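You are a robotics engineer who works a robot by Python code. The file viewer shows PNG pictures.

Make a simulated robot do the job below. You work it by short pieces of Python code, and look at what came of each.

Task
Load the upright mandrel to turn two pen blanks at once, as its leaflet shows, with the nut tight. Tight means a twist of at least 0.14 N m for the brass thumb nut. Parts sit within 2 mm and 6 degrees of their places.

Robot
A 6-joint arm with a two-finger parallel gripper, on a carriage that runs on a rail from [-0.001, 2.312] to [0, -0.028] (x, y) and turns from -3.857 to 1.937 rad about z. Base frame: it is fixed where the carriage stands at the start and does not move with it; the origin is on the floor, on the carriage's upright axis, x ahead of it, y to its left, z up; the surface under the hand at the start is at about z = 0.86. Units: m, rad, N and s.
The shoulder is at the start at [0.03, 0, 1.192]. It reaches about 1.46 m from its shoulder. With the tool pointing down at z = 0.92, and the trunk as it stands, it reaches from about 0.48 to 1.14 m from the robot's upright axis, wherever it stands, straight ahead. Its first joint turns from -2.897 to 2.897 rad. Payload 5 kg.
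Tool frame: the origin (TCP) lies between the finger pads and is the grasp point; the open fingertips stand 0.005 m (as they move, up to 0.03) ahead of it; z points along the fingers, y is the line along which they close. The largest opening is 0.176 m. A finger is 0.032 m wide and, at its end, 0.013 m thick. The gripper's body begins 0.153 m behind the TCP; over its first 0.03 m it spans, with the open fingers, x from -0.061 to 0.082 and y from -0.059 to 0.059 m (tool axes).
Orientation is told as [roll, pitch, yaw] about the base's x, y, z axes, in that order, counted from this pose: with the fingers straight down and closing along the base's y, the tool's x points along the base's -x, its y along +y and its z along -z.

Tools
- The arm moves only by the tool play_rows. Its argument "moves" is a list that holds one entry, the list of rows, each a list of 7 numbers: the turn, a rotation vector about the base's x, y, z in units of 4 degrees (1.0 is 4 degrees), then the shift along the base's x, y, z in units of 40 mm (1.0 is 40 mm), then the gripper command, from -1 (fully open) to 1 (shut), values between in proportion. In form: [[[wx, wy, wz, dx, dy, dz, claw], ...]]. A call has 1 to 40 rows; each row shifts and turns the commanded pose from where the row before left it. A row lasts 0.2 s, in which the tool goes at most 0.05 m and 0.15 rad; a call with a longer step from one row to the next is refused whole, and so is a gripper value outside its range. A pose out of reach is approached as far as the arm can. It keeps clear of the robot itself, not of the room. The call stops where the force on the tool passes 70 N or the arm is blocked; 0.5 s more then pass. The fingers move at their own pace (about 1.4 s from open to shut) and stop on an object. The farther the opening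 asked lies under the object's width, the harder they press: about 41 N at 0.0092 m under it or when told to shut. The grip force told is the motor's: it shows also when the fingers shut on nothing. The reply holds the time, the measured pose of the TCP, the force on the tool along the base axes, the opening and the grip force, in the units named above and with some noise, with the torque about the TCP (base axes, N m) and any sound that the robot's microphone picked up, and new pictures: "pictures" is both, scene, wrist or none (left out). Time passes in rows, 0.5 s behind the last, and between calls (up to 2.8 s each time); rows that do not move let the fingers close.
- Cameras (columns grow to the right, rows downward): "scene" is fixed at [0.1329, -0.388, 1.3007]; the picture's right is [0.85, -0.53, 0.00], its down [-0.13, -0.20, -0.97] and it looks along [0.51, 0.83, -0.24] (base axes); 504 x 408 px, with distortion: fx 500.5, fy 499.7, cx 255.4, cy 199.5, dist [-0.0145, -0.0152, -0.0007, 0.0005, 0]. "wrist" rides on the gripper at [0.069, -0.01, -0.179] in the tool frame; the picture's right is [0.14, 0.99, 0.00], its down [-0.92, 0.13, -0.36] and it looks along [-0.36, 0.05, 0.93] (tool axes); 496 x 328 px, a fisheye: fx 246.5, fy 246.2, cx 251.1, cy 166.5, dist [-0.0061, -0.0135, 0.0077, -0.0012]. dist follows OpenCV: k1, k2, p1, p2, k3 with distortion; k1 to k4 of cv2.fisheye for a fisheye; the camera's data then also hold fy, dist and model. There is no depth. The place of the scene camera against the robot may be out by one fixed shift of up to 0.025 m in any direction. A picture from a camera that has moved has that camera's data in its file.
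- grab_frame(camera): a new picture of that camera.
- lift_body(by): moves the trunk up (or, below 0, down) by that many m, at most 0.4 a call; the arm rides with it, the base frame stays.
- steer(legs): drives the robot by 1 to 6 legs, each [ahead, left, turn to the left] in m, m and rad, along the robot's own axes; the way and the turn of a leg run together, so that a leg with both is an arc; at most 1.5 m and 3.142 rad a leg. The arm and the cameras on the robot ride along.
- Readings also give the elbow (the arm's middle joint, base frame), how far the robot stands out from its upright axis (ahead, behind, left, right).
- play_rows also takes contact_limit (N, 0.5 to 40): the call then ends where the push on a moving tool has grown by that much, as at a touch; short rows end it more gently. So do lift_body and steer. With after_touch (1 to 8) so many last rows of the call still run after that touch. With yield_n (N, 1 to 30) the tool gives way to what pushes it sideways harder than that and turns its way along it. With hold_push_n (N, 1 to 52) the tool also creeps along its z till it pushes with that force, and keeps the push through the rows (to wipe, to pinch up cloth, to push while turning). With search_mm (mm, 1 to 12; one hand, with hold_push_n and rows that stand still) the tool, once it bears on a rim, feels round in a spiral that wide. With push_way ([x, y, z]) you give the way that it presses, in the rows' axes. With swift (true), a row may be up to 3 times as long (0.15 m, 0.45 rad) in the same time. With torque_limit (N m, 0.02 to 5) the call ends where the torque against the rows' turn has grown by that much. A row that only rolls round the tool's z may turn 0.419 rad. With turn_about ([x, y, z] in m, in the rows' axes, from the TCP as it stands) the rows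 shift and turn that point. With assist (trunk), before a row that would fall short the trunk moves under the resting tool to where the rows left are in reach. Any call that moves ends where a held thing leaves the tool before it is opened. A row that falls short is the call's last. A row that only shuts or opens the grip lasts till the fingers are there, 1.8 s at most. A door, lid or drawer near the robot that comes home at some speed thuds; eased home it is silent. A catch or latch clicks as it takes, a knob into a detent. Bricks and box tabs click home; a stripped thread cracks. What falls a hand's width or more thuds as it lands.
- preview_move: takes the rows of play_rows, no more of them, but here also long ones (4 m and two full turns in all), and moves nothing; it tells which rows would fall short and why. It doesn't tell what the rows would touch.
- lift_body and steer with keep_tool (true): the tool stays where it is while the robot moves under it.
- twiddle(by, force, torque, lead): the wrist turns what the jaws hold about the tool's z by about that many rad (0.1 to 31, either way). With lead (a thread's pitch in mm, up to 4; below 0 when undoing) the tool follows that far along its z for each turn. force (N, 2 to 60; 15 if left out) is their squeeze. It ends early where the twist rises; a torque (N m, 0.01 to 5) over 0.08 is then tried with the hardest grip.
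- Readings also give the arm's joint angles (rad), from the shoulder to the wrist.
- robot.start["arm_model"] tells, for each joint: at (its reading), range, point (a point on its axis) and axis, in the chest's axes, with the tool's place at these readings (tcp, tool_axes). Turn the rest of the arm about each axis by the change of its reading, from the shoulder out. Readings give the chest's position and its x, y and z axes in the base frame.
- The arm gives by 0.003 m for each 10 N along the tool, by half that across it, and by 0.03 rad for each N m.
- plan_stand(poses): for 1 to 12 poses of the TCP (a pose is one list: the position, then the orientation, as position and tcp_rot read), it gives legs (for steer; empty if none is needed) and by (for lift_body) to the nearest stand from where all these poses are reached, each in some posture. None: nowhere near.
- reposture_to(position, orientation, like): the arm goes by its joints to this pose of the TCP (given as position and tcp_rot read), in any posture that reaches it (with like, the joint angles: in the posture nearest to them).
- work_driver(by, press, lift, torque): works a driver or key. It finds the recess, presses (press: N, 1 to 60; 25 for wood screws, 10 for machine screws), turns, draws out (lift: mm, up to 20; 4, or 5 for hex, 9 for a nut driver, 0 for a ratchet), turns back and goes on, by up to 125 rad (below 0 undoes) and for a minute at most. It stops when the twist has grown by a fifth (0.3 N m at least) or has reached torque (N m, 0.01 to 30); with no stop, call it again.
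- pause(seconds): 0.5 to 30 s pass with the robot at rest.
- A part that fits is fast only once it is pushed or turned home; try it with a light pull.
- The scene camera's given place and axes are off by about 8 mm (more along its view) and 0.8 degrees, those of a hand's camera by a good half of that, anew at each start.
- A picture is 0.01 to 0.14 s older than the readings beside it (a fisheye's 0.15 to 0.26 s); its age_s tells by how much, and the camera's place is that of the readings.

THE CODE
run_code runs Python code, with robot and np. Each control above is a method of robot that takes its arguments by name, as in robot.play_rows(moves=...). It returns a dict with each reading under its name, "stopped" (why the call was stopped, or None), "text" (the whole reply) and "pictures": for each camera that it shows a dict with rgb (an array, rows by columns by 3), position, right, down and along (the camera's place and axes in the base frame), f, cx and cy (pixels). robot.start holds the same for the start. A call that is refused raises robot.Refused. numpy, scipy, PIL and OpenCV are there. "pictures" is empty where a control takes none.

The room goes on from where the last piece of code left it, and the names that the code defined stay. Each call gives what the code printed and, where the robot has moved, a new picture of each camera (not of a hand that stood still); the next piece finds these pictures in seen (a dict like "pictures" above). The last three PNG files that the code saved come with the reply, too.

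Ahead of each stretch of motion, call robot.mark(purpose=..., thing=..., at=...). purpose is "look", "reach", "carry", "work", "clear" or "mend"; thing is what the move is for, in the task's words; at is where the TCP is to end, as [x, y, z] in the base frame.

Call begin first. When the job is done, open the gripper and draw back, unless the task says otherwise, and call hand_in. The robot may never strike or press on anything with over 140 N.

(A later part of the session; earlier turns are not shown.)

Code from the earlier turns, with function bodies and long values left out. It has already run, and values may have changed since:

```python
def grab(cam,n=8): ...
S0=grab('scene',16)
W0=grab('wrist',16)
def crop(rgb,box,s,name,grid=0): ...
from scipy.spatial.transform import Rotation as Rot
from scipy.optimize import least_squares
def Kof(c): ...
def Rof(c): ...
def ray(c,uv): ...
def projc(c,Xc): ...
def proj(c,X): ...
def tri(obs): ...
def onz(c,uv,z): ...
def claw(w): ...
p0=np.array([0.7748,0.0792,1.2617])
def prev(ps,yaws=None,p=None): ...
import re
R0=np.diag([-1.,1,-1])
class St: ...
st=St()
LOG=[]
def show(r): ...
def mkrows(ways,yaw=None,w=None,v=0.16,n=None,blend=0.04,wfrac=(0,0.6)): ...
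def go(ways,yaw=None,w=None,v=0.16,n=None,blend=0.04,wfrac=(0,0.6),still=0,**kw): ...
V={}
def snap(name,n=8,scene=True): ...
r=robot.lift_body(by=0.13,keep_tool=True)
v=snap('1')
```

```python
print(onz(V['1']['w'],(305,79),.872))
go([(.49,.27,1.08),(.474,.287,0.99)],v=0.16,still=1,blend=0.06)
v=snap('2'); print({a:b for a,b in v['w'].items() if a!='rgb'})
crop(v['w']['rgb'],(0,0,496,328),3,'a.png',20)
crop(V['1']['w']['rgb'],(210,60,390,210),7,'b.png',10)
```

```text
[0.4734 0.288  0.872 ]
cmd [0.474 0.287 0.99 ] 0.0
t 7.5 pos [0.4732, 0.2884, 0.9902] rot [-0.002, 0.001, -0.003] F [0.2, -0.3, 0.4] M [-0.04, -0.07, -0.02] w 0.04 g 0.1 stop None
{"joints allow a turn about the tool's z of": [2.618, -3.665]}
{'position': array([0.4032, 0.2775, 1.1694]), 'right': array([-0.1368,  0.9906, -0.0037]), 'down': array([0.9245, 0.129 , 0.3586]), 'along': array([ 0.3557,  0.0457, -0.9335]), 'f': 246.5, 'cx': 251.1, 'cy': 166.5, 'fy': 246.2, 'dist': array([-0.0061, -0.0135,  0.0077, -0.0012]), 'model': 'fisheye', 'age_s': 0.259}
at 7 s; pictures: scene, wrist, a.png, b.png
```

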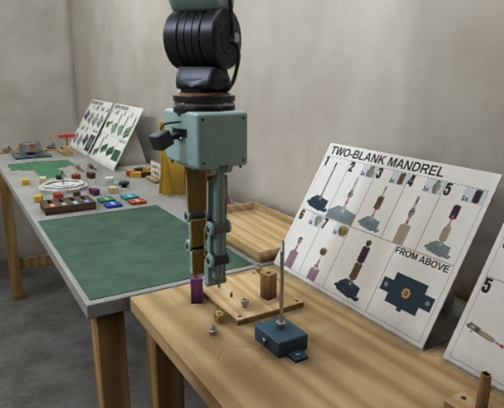

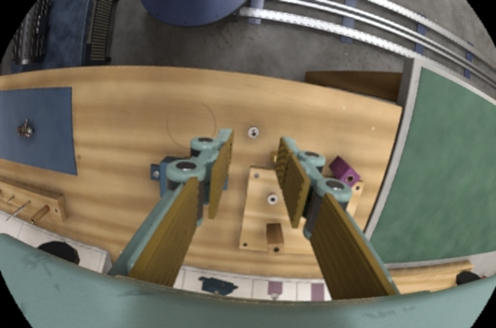

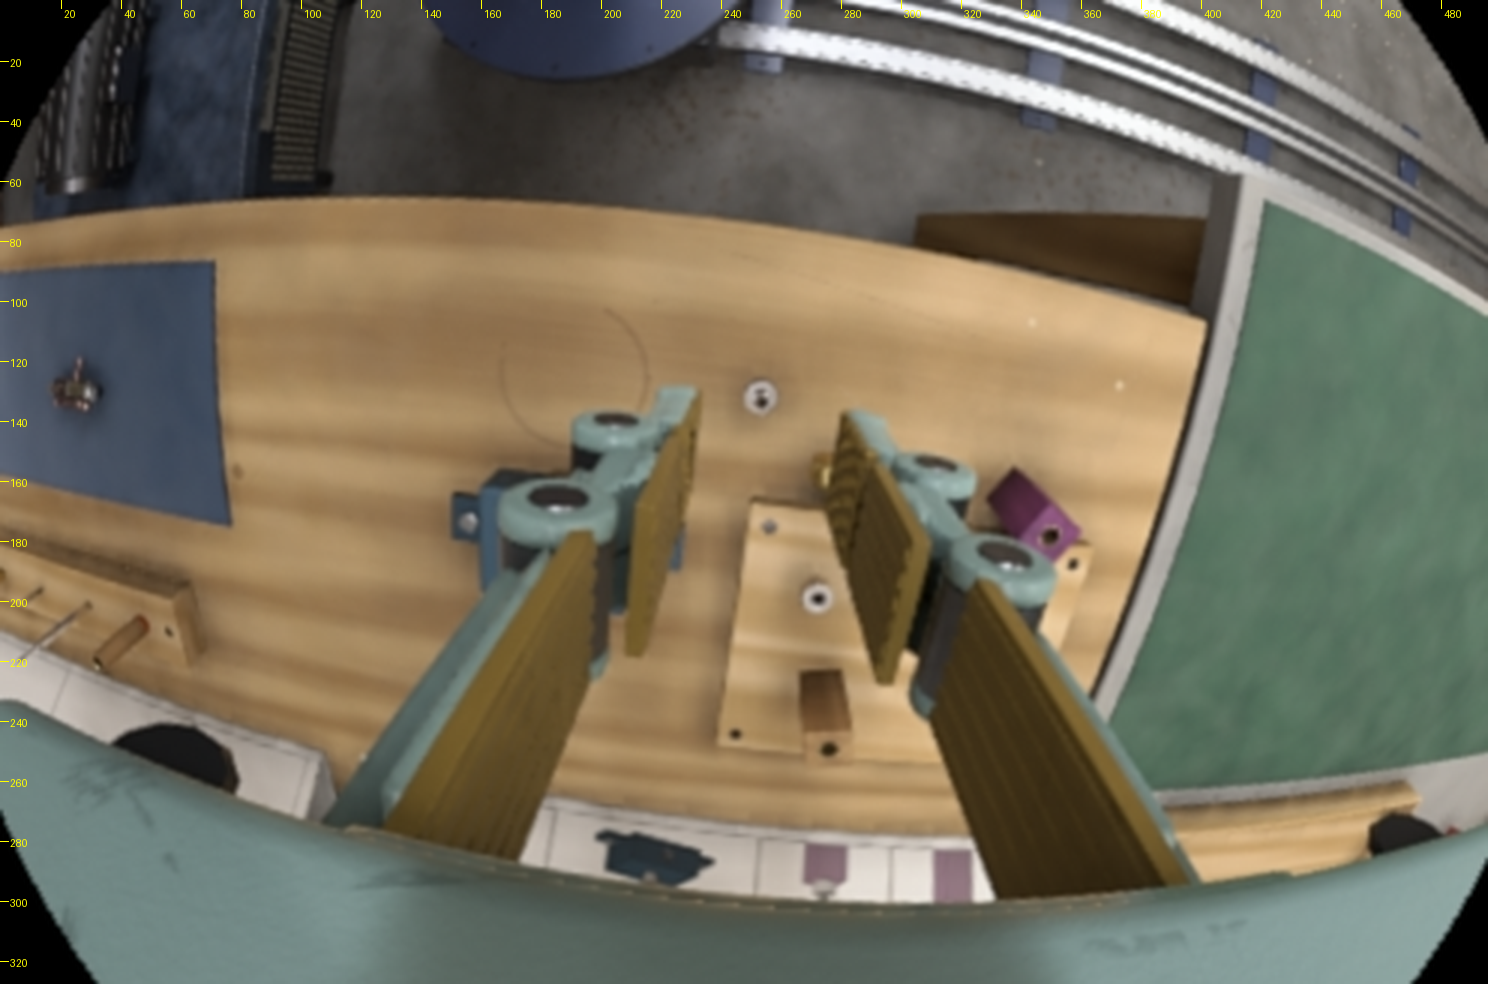

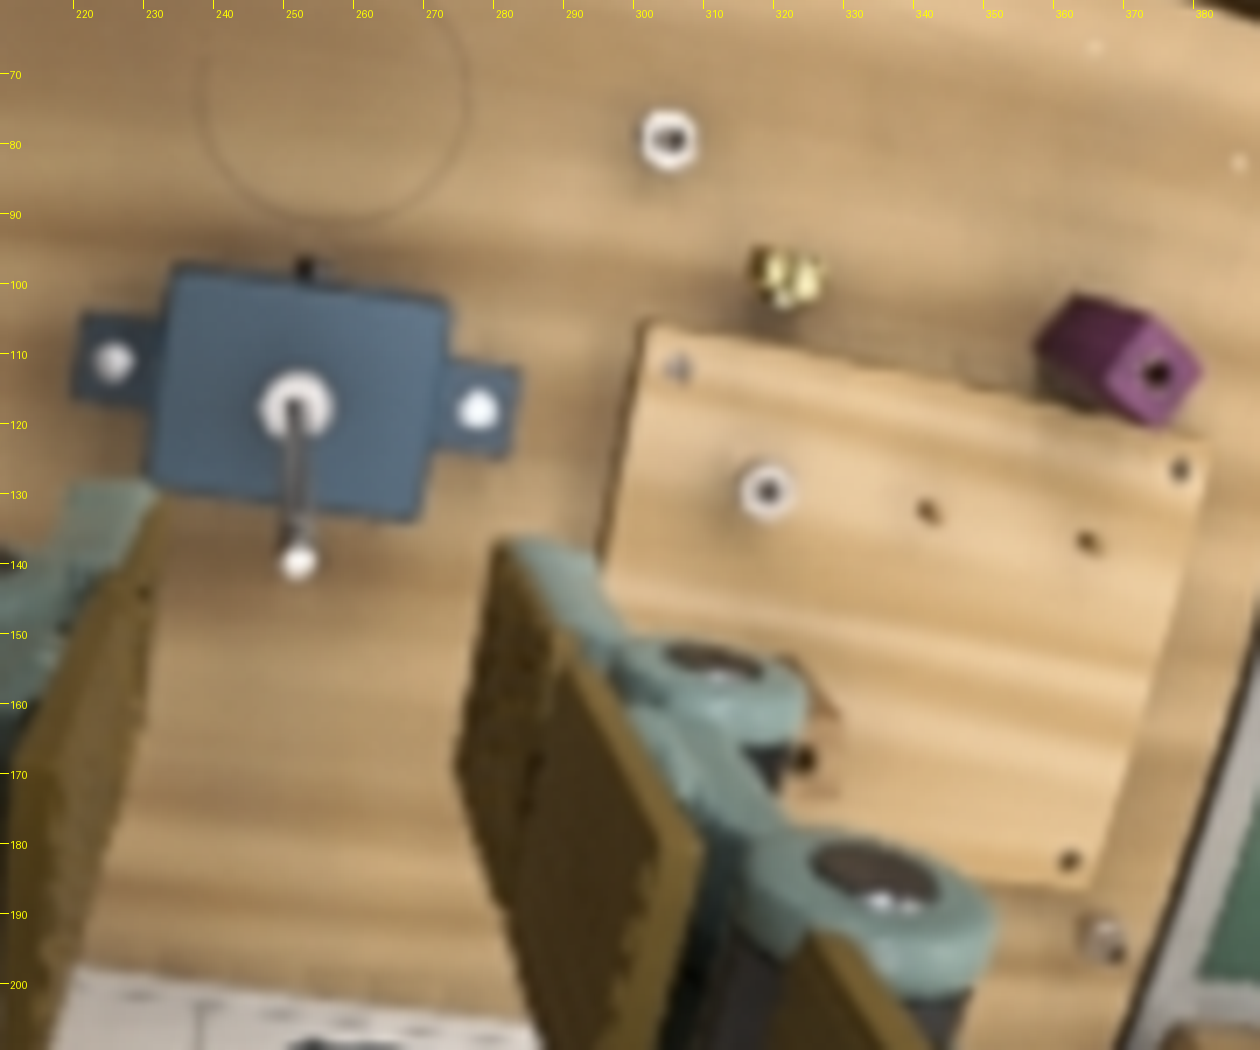

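```python
AM=robot.start['arm_model']
def fk(r):
    q=np.array(r['joint angles']); R=np.eye(3); t=np.zeros(3)
    for i in range(7):
        a=np.array(AM['axis'][i]); 
        if np.linalg.norm(a)<.5: continue
        a=a/np.linalg.norm(a); p=np.array(AM['point'][i]); Ri=Rot.from_rotvec(a*(q[i]-AM['at'][i])).as_matrix()
        t=t+R@(p-Ri@p); R=R@Ri
    C=np.array(r['chest axes']).T
    return np.array(r['chest position'])+C@(R@np.array(AM['tcp'])+t), C@R@np.array(AM['tool_axes']).T
Rtc=R0.T@Rot.from_rotvec([0,0,-0.001]).as_matrix().T@Rof(W0); ptc=np.array([.0694,-.0103,-.1797])
for k,v in V.items():
    p,R=fk(v['r']); Rc=Rof(v['w'])@Rtc.T
    print(k,'cmd',v['p'],'read',v['r']['position'],v['r']['tcp_rot'],'fk',p,Rot.from_matrix(R@R0.T).as_rotvec(),'cam',v['w']['position']-Rc@ptc,Rot.from_matrix(Rc@R0.T).as_rotvec())
def gray(c): return c['rgb']@np.array([.3,.5,.2])
def blob(c,uv,sign=-1,rad=3,ch=None):
    g=gray(c) if ch is None else c['rgb']@np.array(ch)
    x0,y0=uv
    for it in range(2):
        xs,ys=np.meshgrid(np.arange(int(round(x0))-6,int(round(x0))+7),np.arange(int(round(y0))-6,int(round(y0))+7))
        m=(np.hypot(xs-x0,ys-y0)<=rad)&(ys>=0); xs=xs[m];ys=ys[m]; z=g[ys,xs]
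        f=lambda p:p[0]+p[1]*np.exp(-((xs-p[2])**2+(ys-p[3])**2)/(2*p[4]**2))-z
        s=least_squares(f,[np.median(z),sign*50,x0,y0,1.3],bounds=([-500,-900,uv[0]-2,uv[1]-2,.5],[900,900,uv[0]+2,uv[1]+2,4])); x0,y0=s.x[2:4]
    return np.array([x0,y0])
crop(V['2']['w']['rgb'],(205,95,385,265),7,'a.png',10)
crop(V['2']['s']['rgb'],(170,220,320,370),8,'b.png',10)
crop(V['1']['s']['rgb'],(240,120,340,260),8,'c.png',10)
```

```text
0 cmd [0.7748 0.0792 1.2617] read [0.7748, 0.0792, 1.2617] [0.0, 0.0, -0.001] fk [0.7748 0.0794 1.2598] [-0.      0.0005 -0.0001] cam [0.7748 0.0791 1.2617] [ 0.     0.    -0.001]
1 cmd [0.553 0.205 1.12 ] read [0.5523, 0.2048, 1.1208] [-0.002, 0.0, -0.003] fk [0.5508 0.2039 1.1208] [-0.0019 -0.0001 -0.0025] cam [0.5513 0.2059 1.1187] [-0.0009 -0.0006 -0.0031]
2 cmd [0.474 0.287 0.99 ] read [0.4732, 0.2884, 0.9902] [-0.002, 0.001, -0.003] fk [0.4724 0.2868 0.9905] [-0.0019  0.0005 -0.0022] cam [0.472  0.2869 0.9894] [-0.0041  0.0035 -0.0019]
at 7 s; pictures: a.png, b.png, c.png
```

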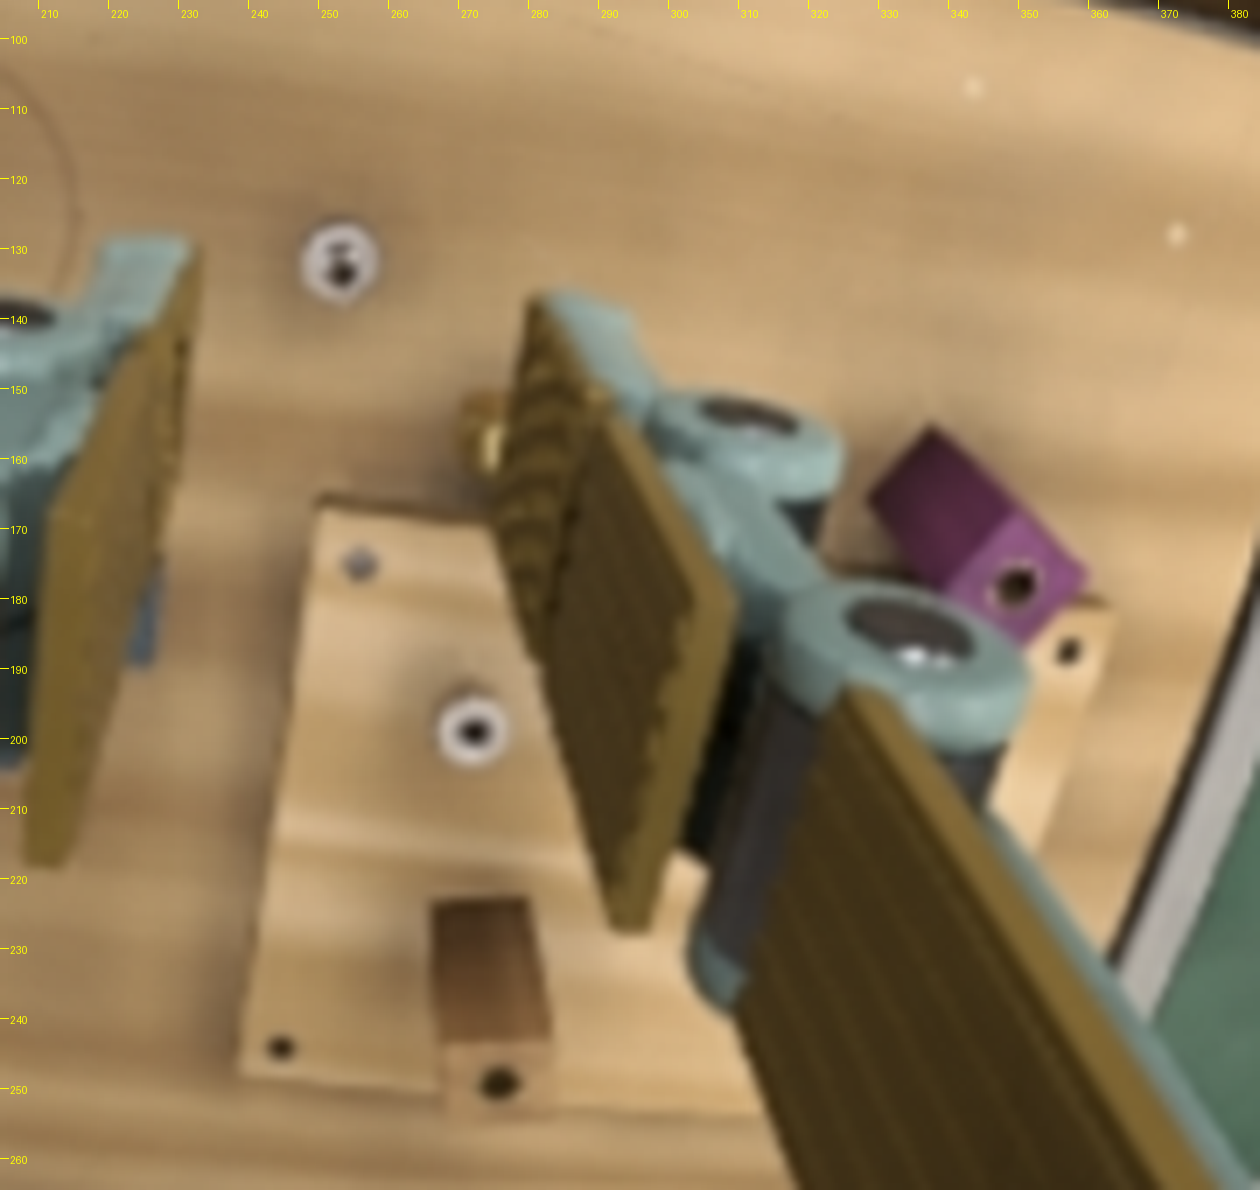

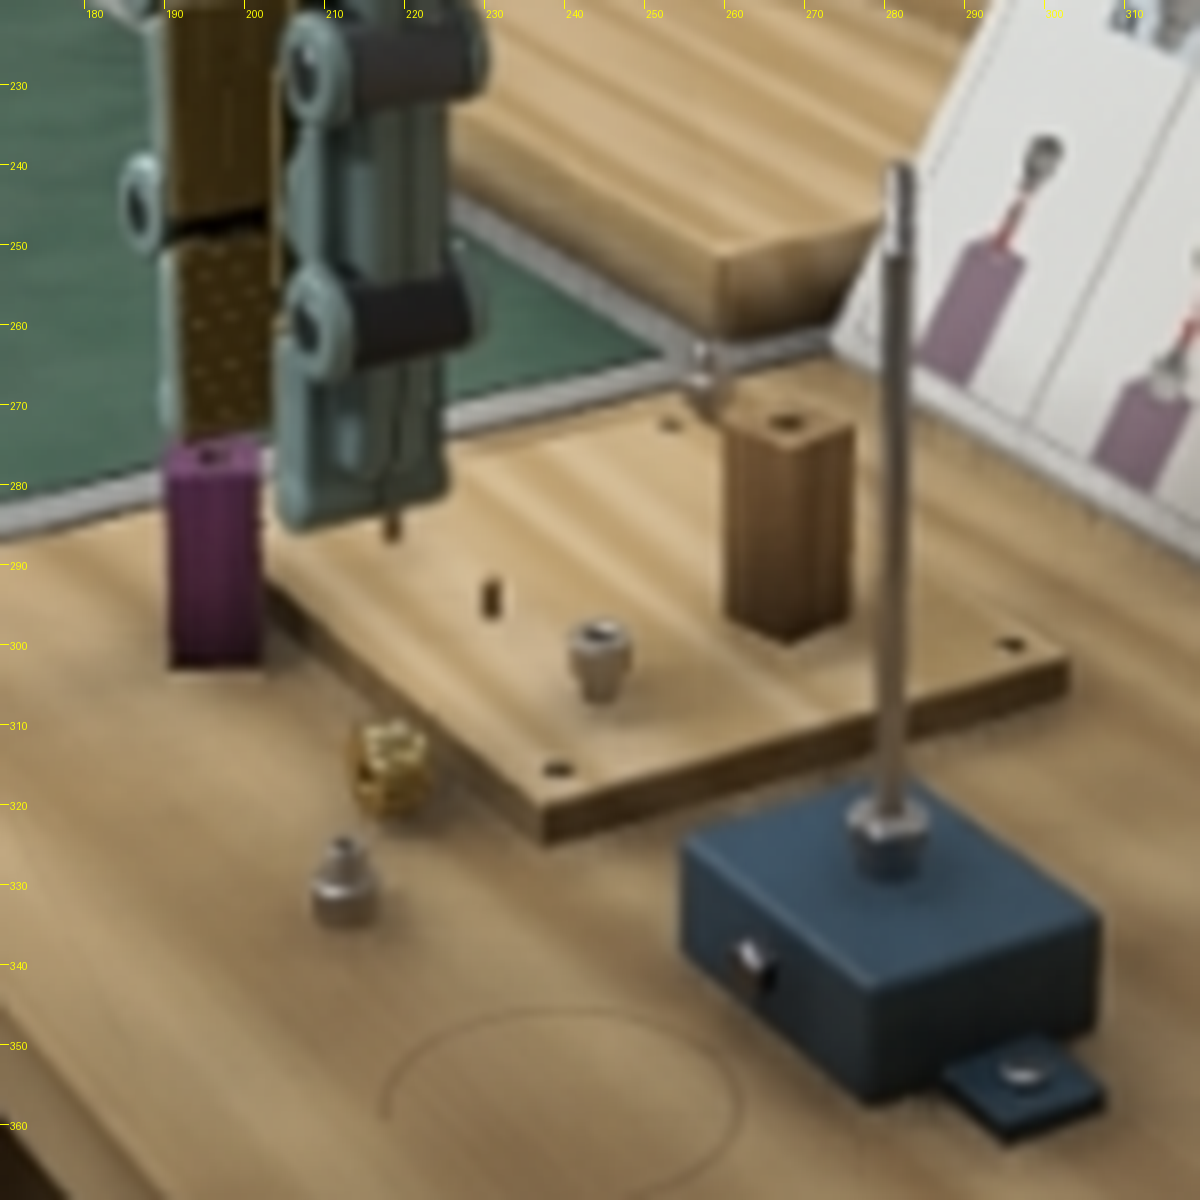

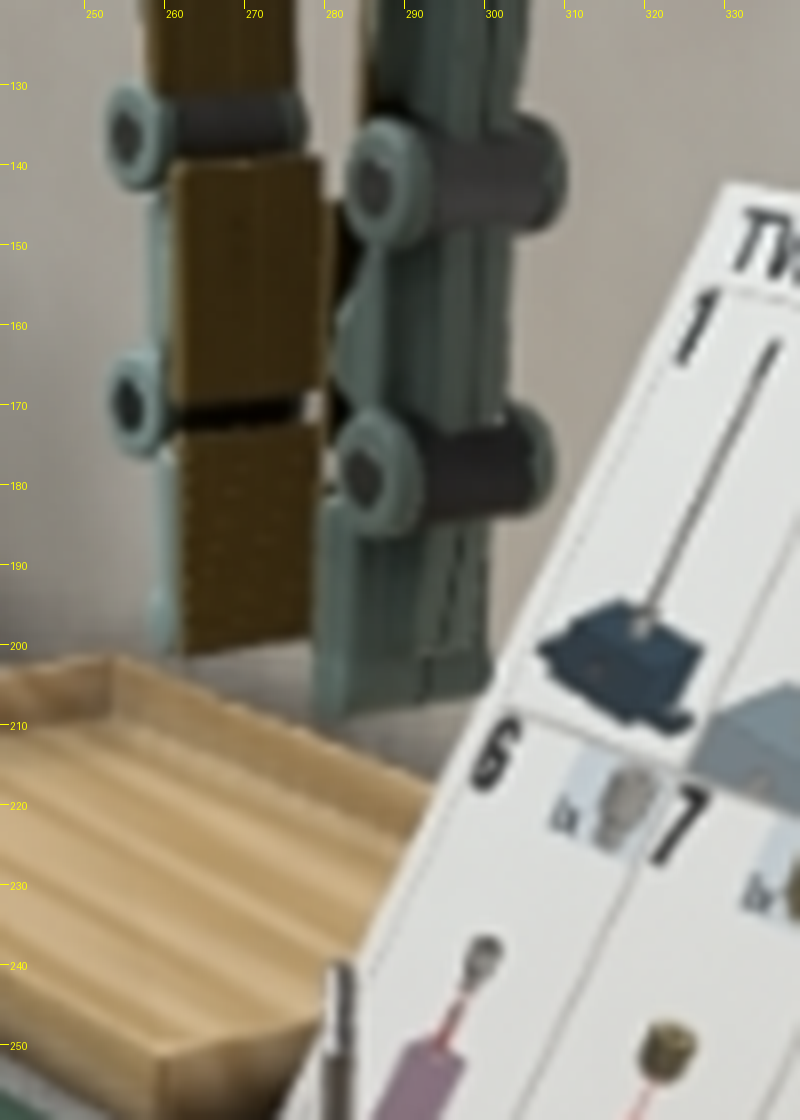

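```python
def gam(rgb,g=0.7): return 255*(np.clip(rgb,0,255)/255)**g
crop(gam(W0['rgb']),(60,115,165,230),10,'a.png',10)
crop(gam(W0['rgb']),(340,145,460,265),10,'b.png',10)
crop(gam((V['1']['w']['rgb']+V['2']['w']['rgb'])/2,.8),(185,115,330,235),9,'c.png',10)
```

```text
at 7 s; pictures: a.png, b.png, c.png
```

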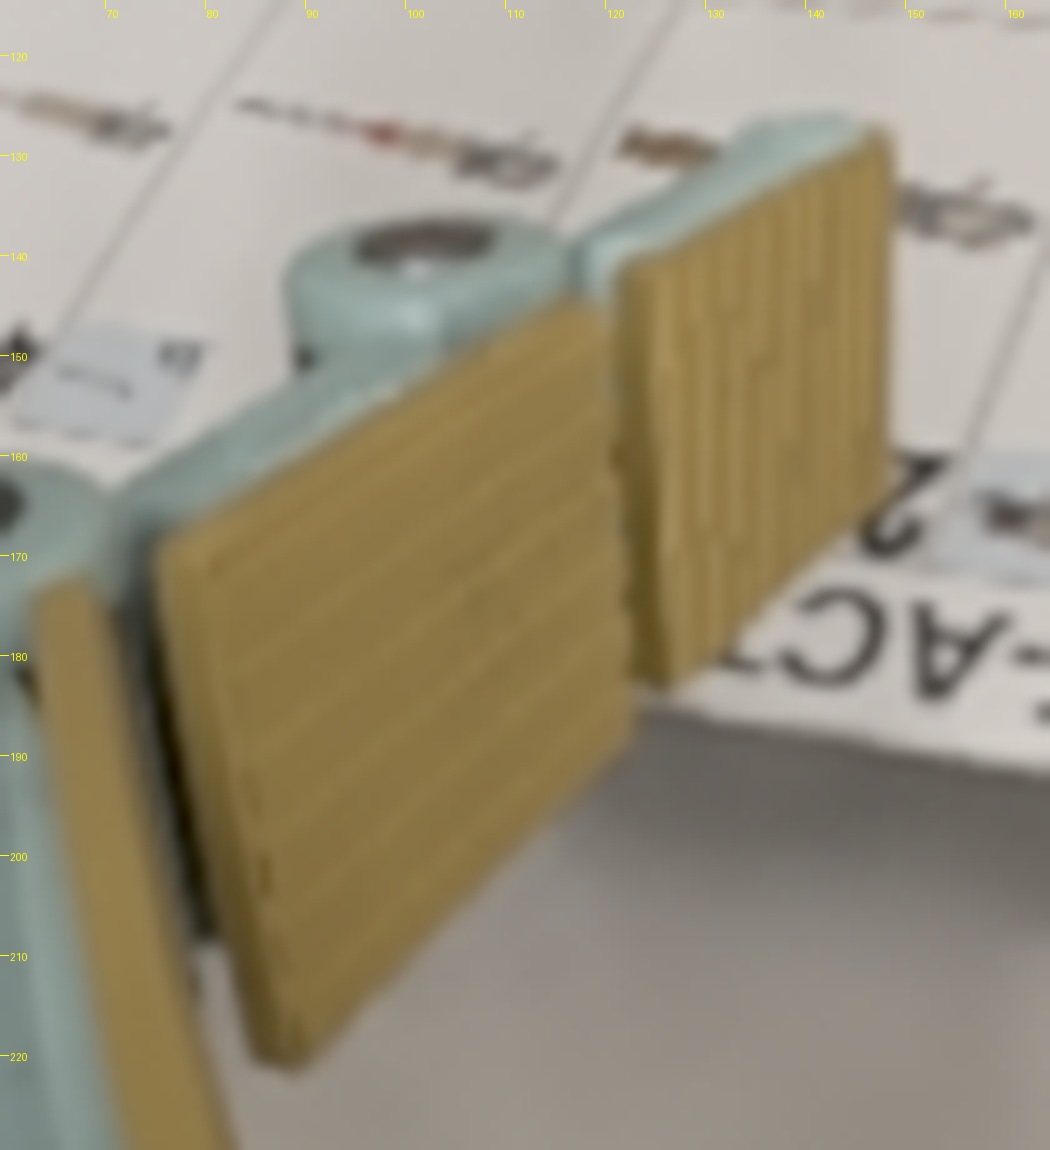

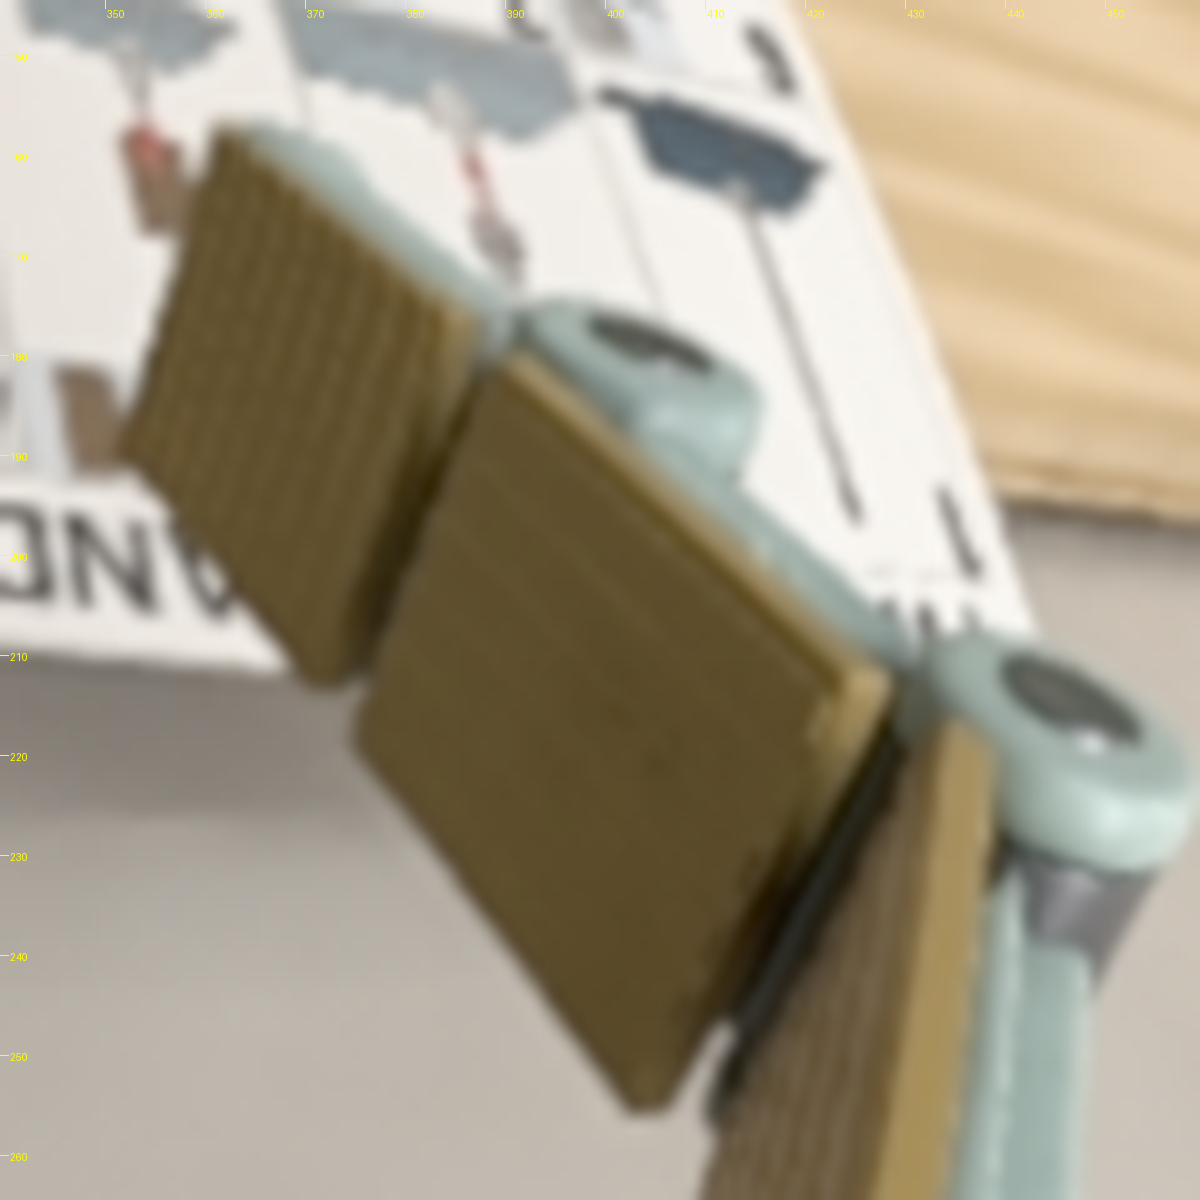

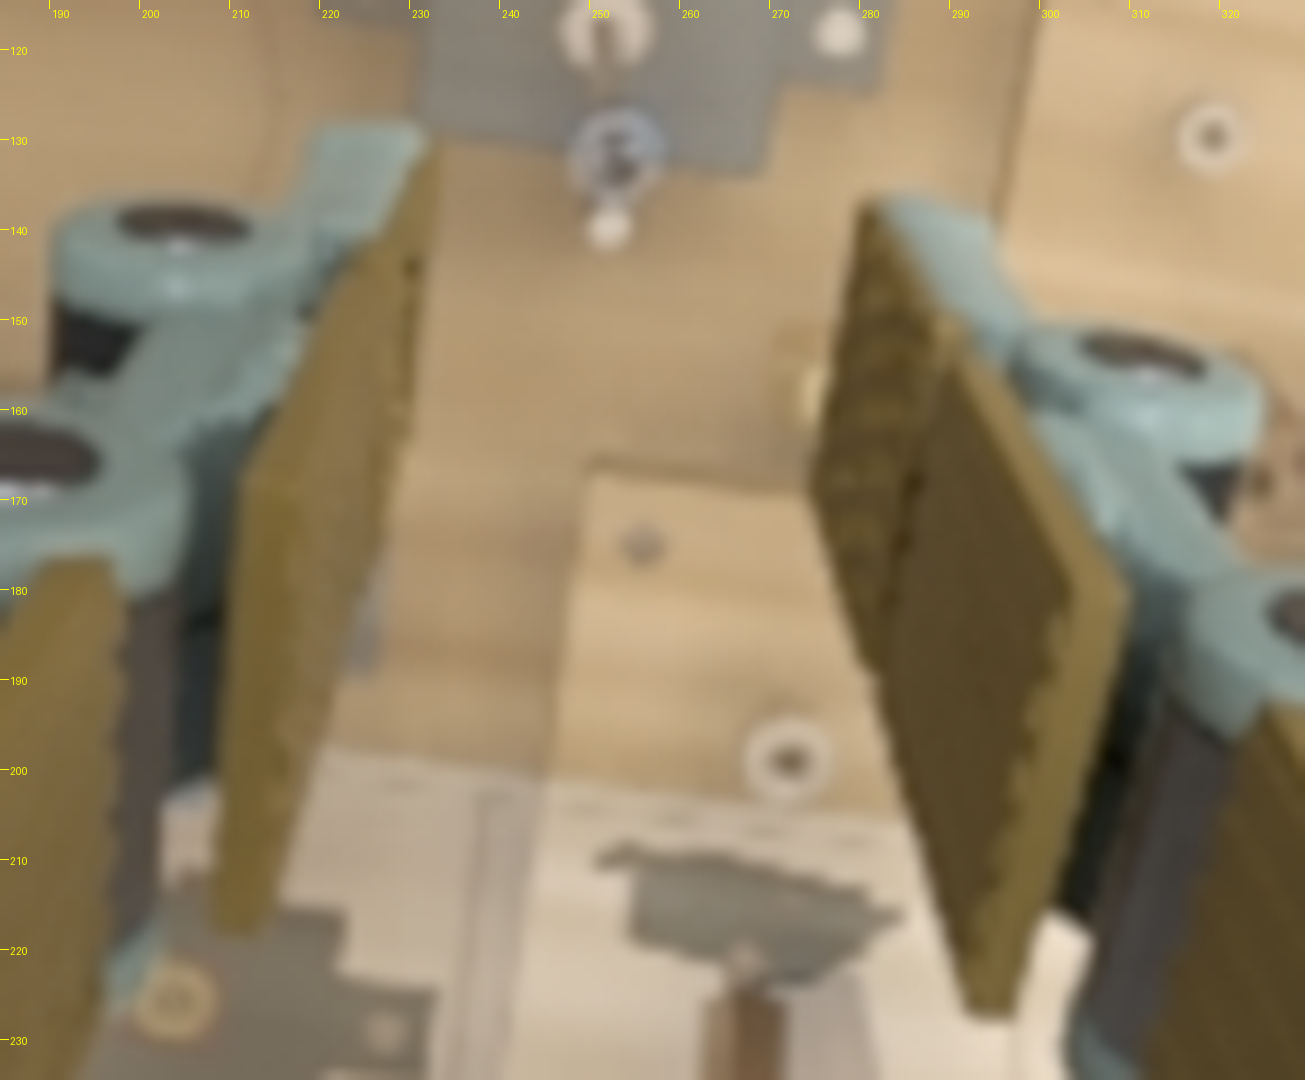

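```python
OBS={} # (view,cam)->{name:(uv,sigma)}
def add(view,cam,name,uv,sign=0,sig=None,rad=3):
    c=V[view][cam]
    u=blob(c,uv,sign,rad) if sign else np.array(uv,float)
    OBS.setdefault((view,cam),{})[name]=(u,sig or (0.2 if sign else 0.4)); return u
for n,uv,s in [('b1',(212.4,325.2),0),('purple',(196,276.5),-1),('b3',(244.2,298.7),0),('brown',(267.9,272.2),-1),('b2',(257.7,263),0),('rod',(282,240.3),0),('collar',(280.5,321.3),0),('s1',(239.2,315.6),-1),('s2',(253.2,272.5),-1),('s3',(296,300),-1),('boltA',(297.4,353),0),('peg1',(230.9,292.2),0),('peg2',(218.4,283.3),0)]: add('0','s',n,uv,s)
for n,uv,s in [('b1',(355.2,2.3),0),('purple',(404.2,27.6),-1),('b3',(367.7,36.2),0),('brown',(375.6,60.1),-1),('b2',(405.3,96.6),0),('rod',(343.7,5.3),0),('collar',(322.4,19.5),0),('s1',(357,24.8),-1),('s2',(399.5,85.8),-1),('s3',(350.2,70.7),-1),('s4',(406.2,43),-1),('boltA',(298.8,17.8),1),('boltB',(337.2,27),1),('d2',(408.3,14.7),0)]: add('0','w',n,uv,s)
for n,uv,s in [('b1',(305.9,79.4),0),('purple',(374.8,112.8),-1),('b3',(319.3,129.6),-1),('brown',(324.5,168),0),('b2',(368.6,195.3),0),('rod',(252.1,139.7),1),('collar',(251.8,117.7),0),('s1',(306.4,112.1),-1),('s2',(362.3,182.4),-1),('s4',(378,126.5),-1),('boltA',(225.8,111),1),('boltB',(277.8,118),1),('d1',(365.8,66),1),('d2',(386.5,82.7),1),('knot',(149.5,100.7),-1),('sB',(116,153),-1)]: add('1','w',n,uv,s)
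add('0','w','sB',(199.3,45.5),-1); add('0','w','knot',(235,7.3),-1)
for n,uv,s in [('b1',(253.3,133.5),0),('purple',(349.7,178.2),-1),('b3',(272.2,199),-1),('brown',(275.8,249.2),-1),('s1',(255.9,175.1),-1),('s3',(244.6,244.1),-1),('s4',(357.2,187.5),-1),('boltA',(155.7,173.5),1),('d1',(343.5,106.9),1),('d2',(372.6,127.9),1),('knot',(78.7,156.5),-1),('sB',(55.7,210.2),-1)]: add('2','w',n,uv,s)
# finger features: (view,cam,feature,side,xside,uv,sig)
FO=[]
def fo(view,cam,l):
    for f,sd,xs,uv,sg in l: FO.append((view,cam,f,sd,xs,np.array(uv,float),sg))
fo('0','w',[('tip',-1,1,(148.8,127.3),.6),('tip',-1,-1,(148.7,163.5),1.5),('d',-1,1,(125,140.5),.8),('d',-1,-1,(126.5,183.5),.6),('m',-1,1,(80.5,169),1),('m',-1,-1,(89.5,222),.6),('K1',-1,1,(102,138.7),.4),('K2',-1,1,(53.5,166),1),
('tip',1,1,(360.8,157),.6),('tip',1,-1,(351,189.5),.6),('d',1,1,(383,176),.8),('d',1,-1,(371,213.3),.6),('m',1,1,(424,211.5),1),('m',1,-1,(402,256),.6),('K1',1,1,(404.5,179),.4),('K2',1,1,(446.5,214.3),.4)])
fo('1','w',[('tip',-1,1,(233.3,130),.6),('tip',-1,-1,(230.3,163),1.5),('m',-1,-1,(214.5,218.5),.6),('K1',-1,1,(204.8,139.3),.4),('K2',-1,1,(185.7,165.3),.5),('tip',1,1,(280,136.5),.6),('tip',1,-1,(274.3,168.5),.6),('m',1,1,(303.5,180),1),('m',1,-1,(291.8,227.5),.6),('K1',1,1,(311.5,154),.4),('K2',1,1,(334.5,184.5),.4)])
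fo('1','s',[('K1',-1,1,(284.8,179),.4),('K2',-1,1,(286,142.7),.4),('K1',1,1,(255.5,170),.4),('K2',1,1,(255.3,136),.4),('tip',1,1,(262.5,201.3),.6),('m',1,1,(262.3,140),.6),('m',1,-1,(279.7,139),.6)])
fo('2','s',[('K1',-1,1,(207.7,260.5),.4),('K2',-1,1,(207.3,228),.4),('K1',1,1,(186.5,245.3),.4)])
fo('0','s',[('K1',1,1,(399.3,57),.5),('K2',1,1,(401.3,23),.5),('tip',1,1,(407,86.7),.7),('tip',1,-1,(420.5,86.5),.7)])
FP0=dict(a=.015,e=0.,L1=.04,L3=.09,e3=0.,kx=.02,ky=.014,k1=.045,kx2=.02,ky2=.016,k2=.095,zt176=.005,zt40=.028)
WID={'0':(.176,'zt176'),'1':(.04,'zt40'),'2':(.04,'zt40')}
def fpt(F,f,sd,xs,w,zt):
    if f=='tip': return [xs*F['a'],sd*(w/2+F['e']),zt]
    if f=='d': return [xs*F['a'],sd*(w/2+F['e']),zt-F['L1']]
    if f=='m': return [xs*F['a'],sd*(w/2+F['e3']),zt-F['L3']]
    if f=='K1': return [F['kx'],sd*(w/2+F['ky']),zt-F['k1']]
    if f=='K2': return [F['kx2'],sd*(w/2+F['ky2']),zt-F['k2']]
def RM(v): return Rot.from_rotvec(v).as_matrix()
def RV(M): return Rot.from_matrix(M).as_rotvec()
def rpyM(e): return Rot.from_euler('xyz',e).as_matrix()@R0
def prior(v):
    p,R=fk(v['r']); Rc=Rof(v['w'])@Rtc.T; pc=v['w']['position']-Rc@ptc
    Rr=rpyM(v['r']['tcp_rot'])
    Rm=Rot.from_matrix([R,Rr,Rc]).mean(weights=[2,2,.5]).as_matrix()
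    return (p+np.array(v['r']['position'])*1.5+pc*.7)/3.2,Rm
CAL={}
def ba(verbose=True):
    views=sorted({k[0] for k in OBS}|{f[0] for f in FO}); pri={k:prior(V[k]) for k in views}
    cnt={}
    for k,o in OBS.items():
        for n in o: cnt.setdefault(n,[]).append(k)
    names=[n for n in cnt if len(cnt[n])>1]
    X0=np.array([CAL.get('X',{}).get(n,None) if n in CAL.get('X',{}) else tri([(V[a][b],OBS[(a,b)][n][0]) for a,b in cnt[n]])[0] for n in names])
    fk_=list(FP0)
    def unpack(x):
        he=(ptc+x[0:3],RM(x[3:6])@Rtc); sc=(S0['position']+x[6:9],RM(x[9:12])@Rof(S0)); i=12; T={}
        for k in views: T[k]=(pri[k][0]+x[i:i+3],RM(x[i+3:i+6])@pri[k][1]); i+=6
        F=dict(zip(fk_,x[i:i+len(fk_)])); i+=len(fk_)
        return he,sc,T,F,dict(zip(names,x[i:].reshape(-1,3)))
    def res(x,lab=False):
        he,sc,T,F,X=unpack(x); out=[x[0:3]/.004,x[3:6]/.008,x[6:9]/.02,x[9:12]/.014]; L=[]
        for j,k in enumerate(views): out+=[x[12+6*j:15+6*j]/.0005,x[15+6*j:18+6*j]/.001]
        def cam(a,b): return sc if b=='s' else (T[a][0]+T[a][1]@he[0],T[a][1]@he[1])
        for (a,b),o in OBS.items():
            ns=[n for n in o if n in X]
            if not ns: continue
            p,R=cam(a,b); e=projc(V[a][b],(np.array([X[n] for n in ns])-p)@R)-np.array([o[n][0] for n in ns])
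            out.append((e/np.array([o[n][1] for n in ns])[:,None]).ravel()); L+=[(a,b,n,ee) for n,ee in zip(ns,e)]
        for a,b,f,sd,xs,uv,sg in FO:
            w,z=WID[a]; P=T[a][0]+T[a][1]@np.array(fpt(F,f,sd,xs,w,F[z])); p,R=cam(a,b)
            e=projc(V[a][b],((P-p)@R)[None])[0]-uv; out.append(e/sg); L.append((a,b,(f,sd,xs),e))
        out.append([(F['zt176']-.005)/.001,F['e']/.0005]+[(F[k]-FP0[k])/.02 for k in fk_])
        return L if lab else np.concatenate(out)
    x0=np.r_[np.zeros(12+6*len(views)),[FP0[k] for k in fk_],X0.ravel()]
    s=least_squares(res,x0,x_scale=.001,loss='soft_l1',f_scale=2)
    he,sc,T,F,X=unpack(s.x); CAL.update(he=he,sc=sc,T=T,F=F,X=X)
    sd=np.sqrt(np.diag(np.linalg.inv(s.jac.T@s.jac)))
    if verbose:
        print('cost',s.cost,len(s.fun)-len(s.x)); print('he',s.x[:6],sd[:6]); print('sc',s.x[6:12],sd[6:12]); print({k:round(v,4) for k,v in F.items()})
        for k in views: print(k,T[k][0],'minus cmd',T[k][0]-V[k]['p'],RV(T[k][1]@R0.T))
        for n,d in zip(names,sd[-3*len(names):].reshape(-1,3)): print(n,X[n],d)
        for l in res(s.x,True):
            if np.abs(l[3]).max()>.7: print(l)
ba()
```

```text
cost 57.79968315134819 143
he [-0.0036 -0.0027  0.001  -0.0035 -0.0084 -0.0018] [0.0004 0.0004 0.0011 0.0018 0.0021 0.0013]
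sc [ 0.0173  0.0076 -0.0224 -0.0136  0.0022  0.0036] [0.0018 0.0017 0.0028 0.0029 0.0025 0.0022]
{'a': np.float64(0.0155), 'e': np.float64(0.0007), 'L1': np.float64(0.0416), 'L3': np.float64(0.0908), 'e3': np.float64(0.0027), 'kx': np.float64(0.0167), 'ky': np.float64(0.0184), 'k1': np.float64(0.044), 'kx2': np.float64(0.0168), 'ky2': np.float64(0.0194), 'k2': np.float64(0.0944), 'zt176': np.float64(0.0049), 'zt40': np.float64(0.0297)}
0 [0.7751 0.0794 1.2609] minus cmd [ 0.0003  0.0002 -0.0008] [ 0.0006  0.0005 -0.0005]
1 [0.5511 0.2049 1.1197] minus cmd [-0.0019 -0.0001 -0.0003] [-0.0019  0.0007 -0.0028]
2 [0.4728 0.2873 0.9915] minus cmd [-0.0012  0.0003  0.0015] [-0.0028 -0.0016 -0.0029]
b1 [0.4804 0.2874 0.8727] [0.0008 0.0007 0.0017]
purple [0.5106 0.4145 0.9051] [0.0007 0.0008 0.0017]
b3 [0.5627 0.325  0.8842] [0.0008 0.0007 0.0017]
brown [0.6211 0.3381 0.9175] [0.0008 0.0007 0.0015]
b2 [0.681  0.4695 0.8788] [0.0012 0.0015 0.0021]
rod [0.5583 0.2041 1.0315] [0.0006 0.0004 0.0014]
collar [0.5577 0.2039 0.8971] [0.0008 0.0007 0.0016]
s1 [0.5388 0.2999 0.8687] [0.0007 0.0006 0.0016]
s2 [0.6584 0.4491 0.8706] [0.0009 0.0011 0.0018]
s3 [0.6581 0.2995 0.8685] [0.0009 0.0007 0.0016]
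boltA [0.5576 0.1579 0.8627] [0.0008 0.0007 0.0017]
s4 [0.5372 0.4492 0.8698] [0.0008 0.001  0.0019]
boltB [0.5577 0.2512 0.8639] [0.0008 0.0007 0.0021]
d2 [0.449  0.453  0.8592] [0.0008 0.0014 0.0026]
sB [ 0.6587 -0.0562  0.8789] [0.0009 0.0009 0.0017]
knot [0.5547 0.0083 0.8552] [0.0009 0.0009 0.0018]
d1 [0.4287 0.4005 0.8611] [0.0007 0.0014 0.0032]
('0', 's', 'boltA', array([-0.2123,  1.4564]))
('0', 'w', ('d', -1, 1), array([0.4558, 1.3414]))
('0', 'w', ('d', -1, -1), array([1.1677, 0.5712]))
('0', 'w', ('m', -1, 1), array([-0.3713,  1.1359]))
('0', 'w', ('d', 1, -1), array([-1.1109,  0.361 ]))
('0', 'w', ('m', 1, 1), array([-0.0343,  0.8174]))
('2', 's', ('K1', -1, 1), array([ 0.2527, -1.0827]))
('2', 's', ('K2', -1, 1), array([ 0.1464, -0.7044]))
('2', 's', ('K1', 1, 1), array([ 0.3736, -0.7576]))
at 7 s; pictures: none, as the robot has not moved
```

```python
go([(.4815,.287,0.93),(.4815,.287,0.903)],w=0.024,v=0.1,still=1)
v=snap('3')
crop(v['w']['rgb'],(190,100,390,300),6,'a.png',10)
crop(v['s']['rgb'],(175,255,265,350),12,'b.png',10)
```

```text
cmd [0.4815 0.287  0.903 ] 0.0
t 9.3 pos [0.4818, 0.2871, 0.902] rot [-0.004, 0.004, -0.001] F [0.2, 0.9, 0.3] M [-0.01, 0.0, 0.01] w 0.0254 g 0.0 stop None
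{"joints allow a turn about the tool's z of": [2.443, -3.665]}
at 9 s; pictures: scene, wrist, a.png, b.png
```

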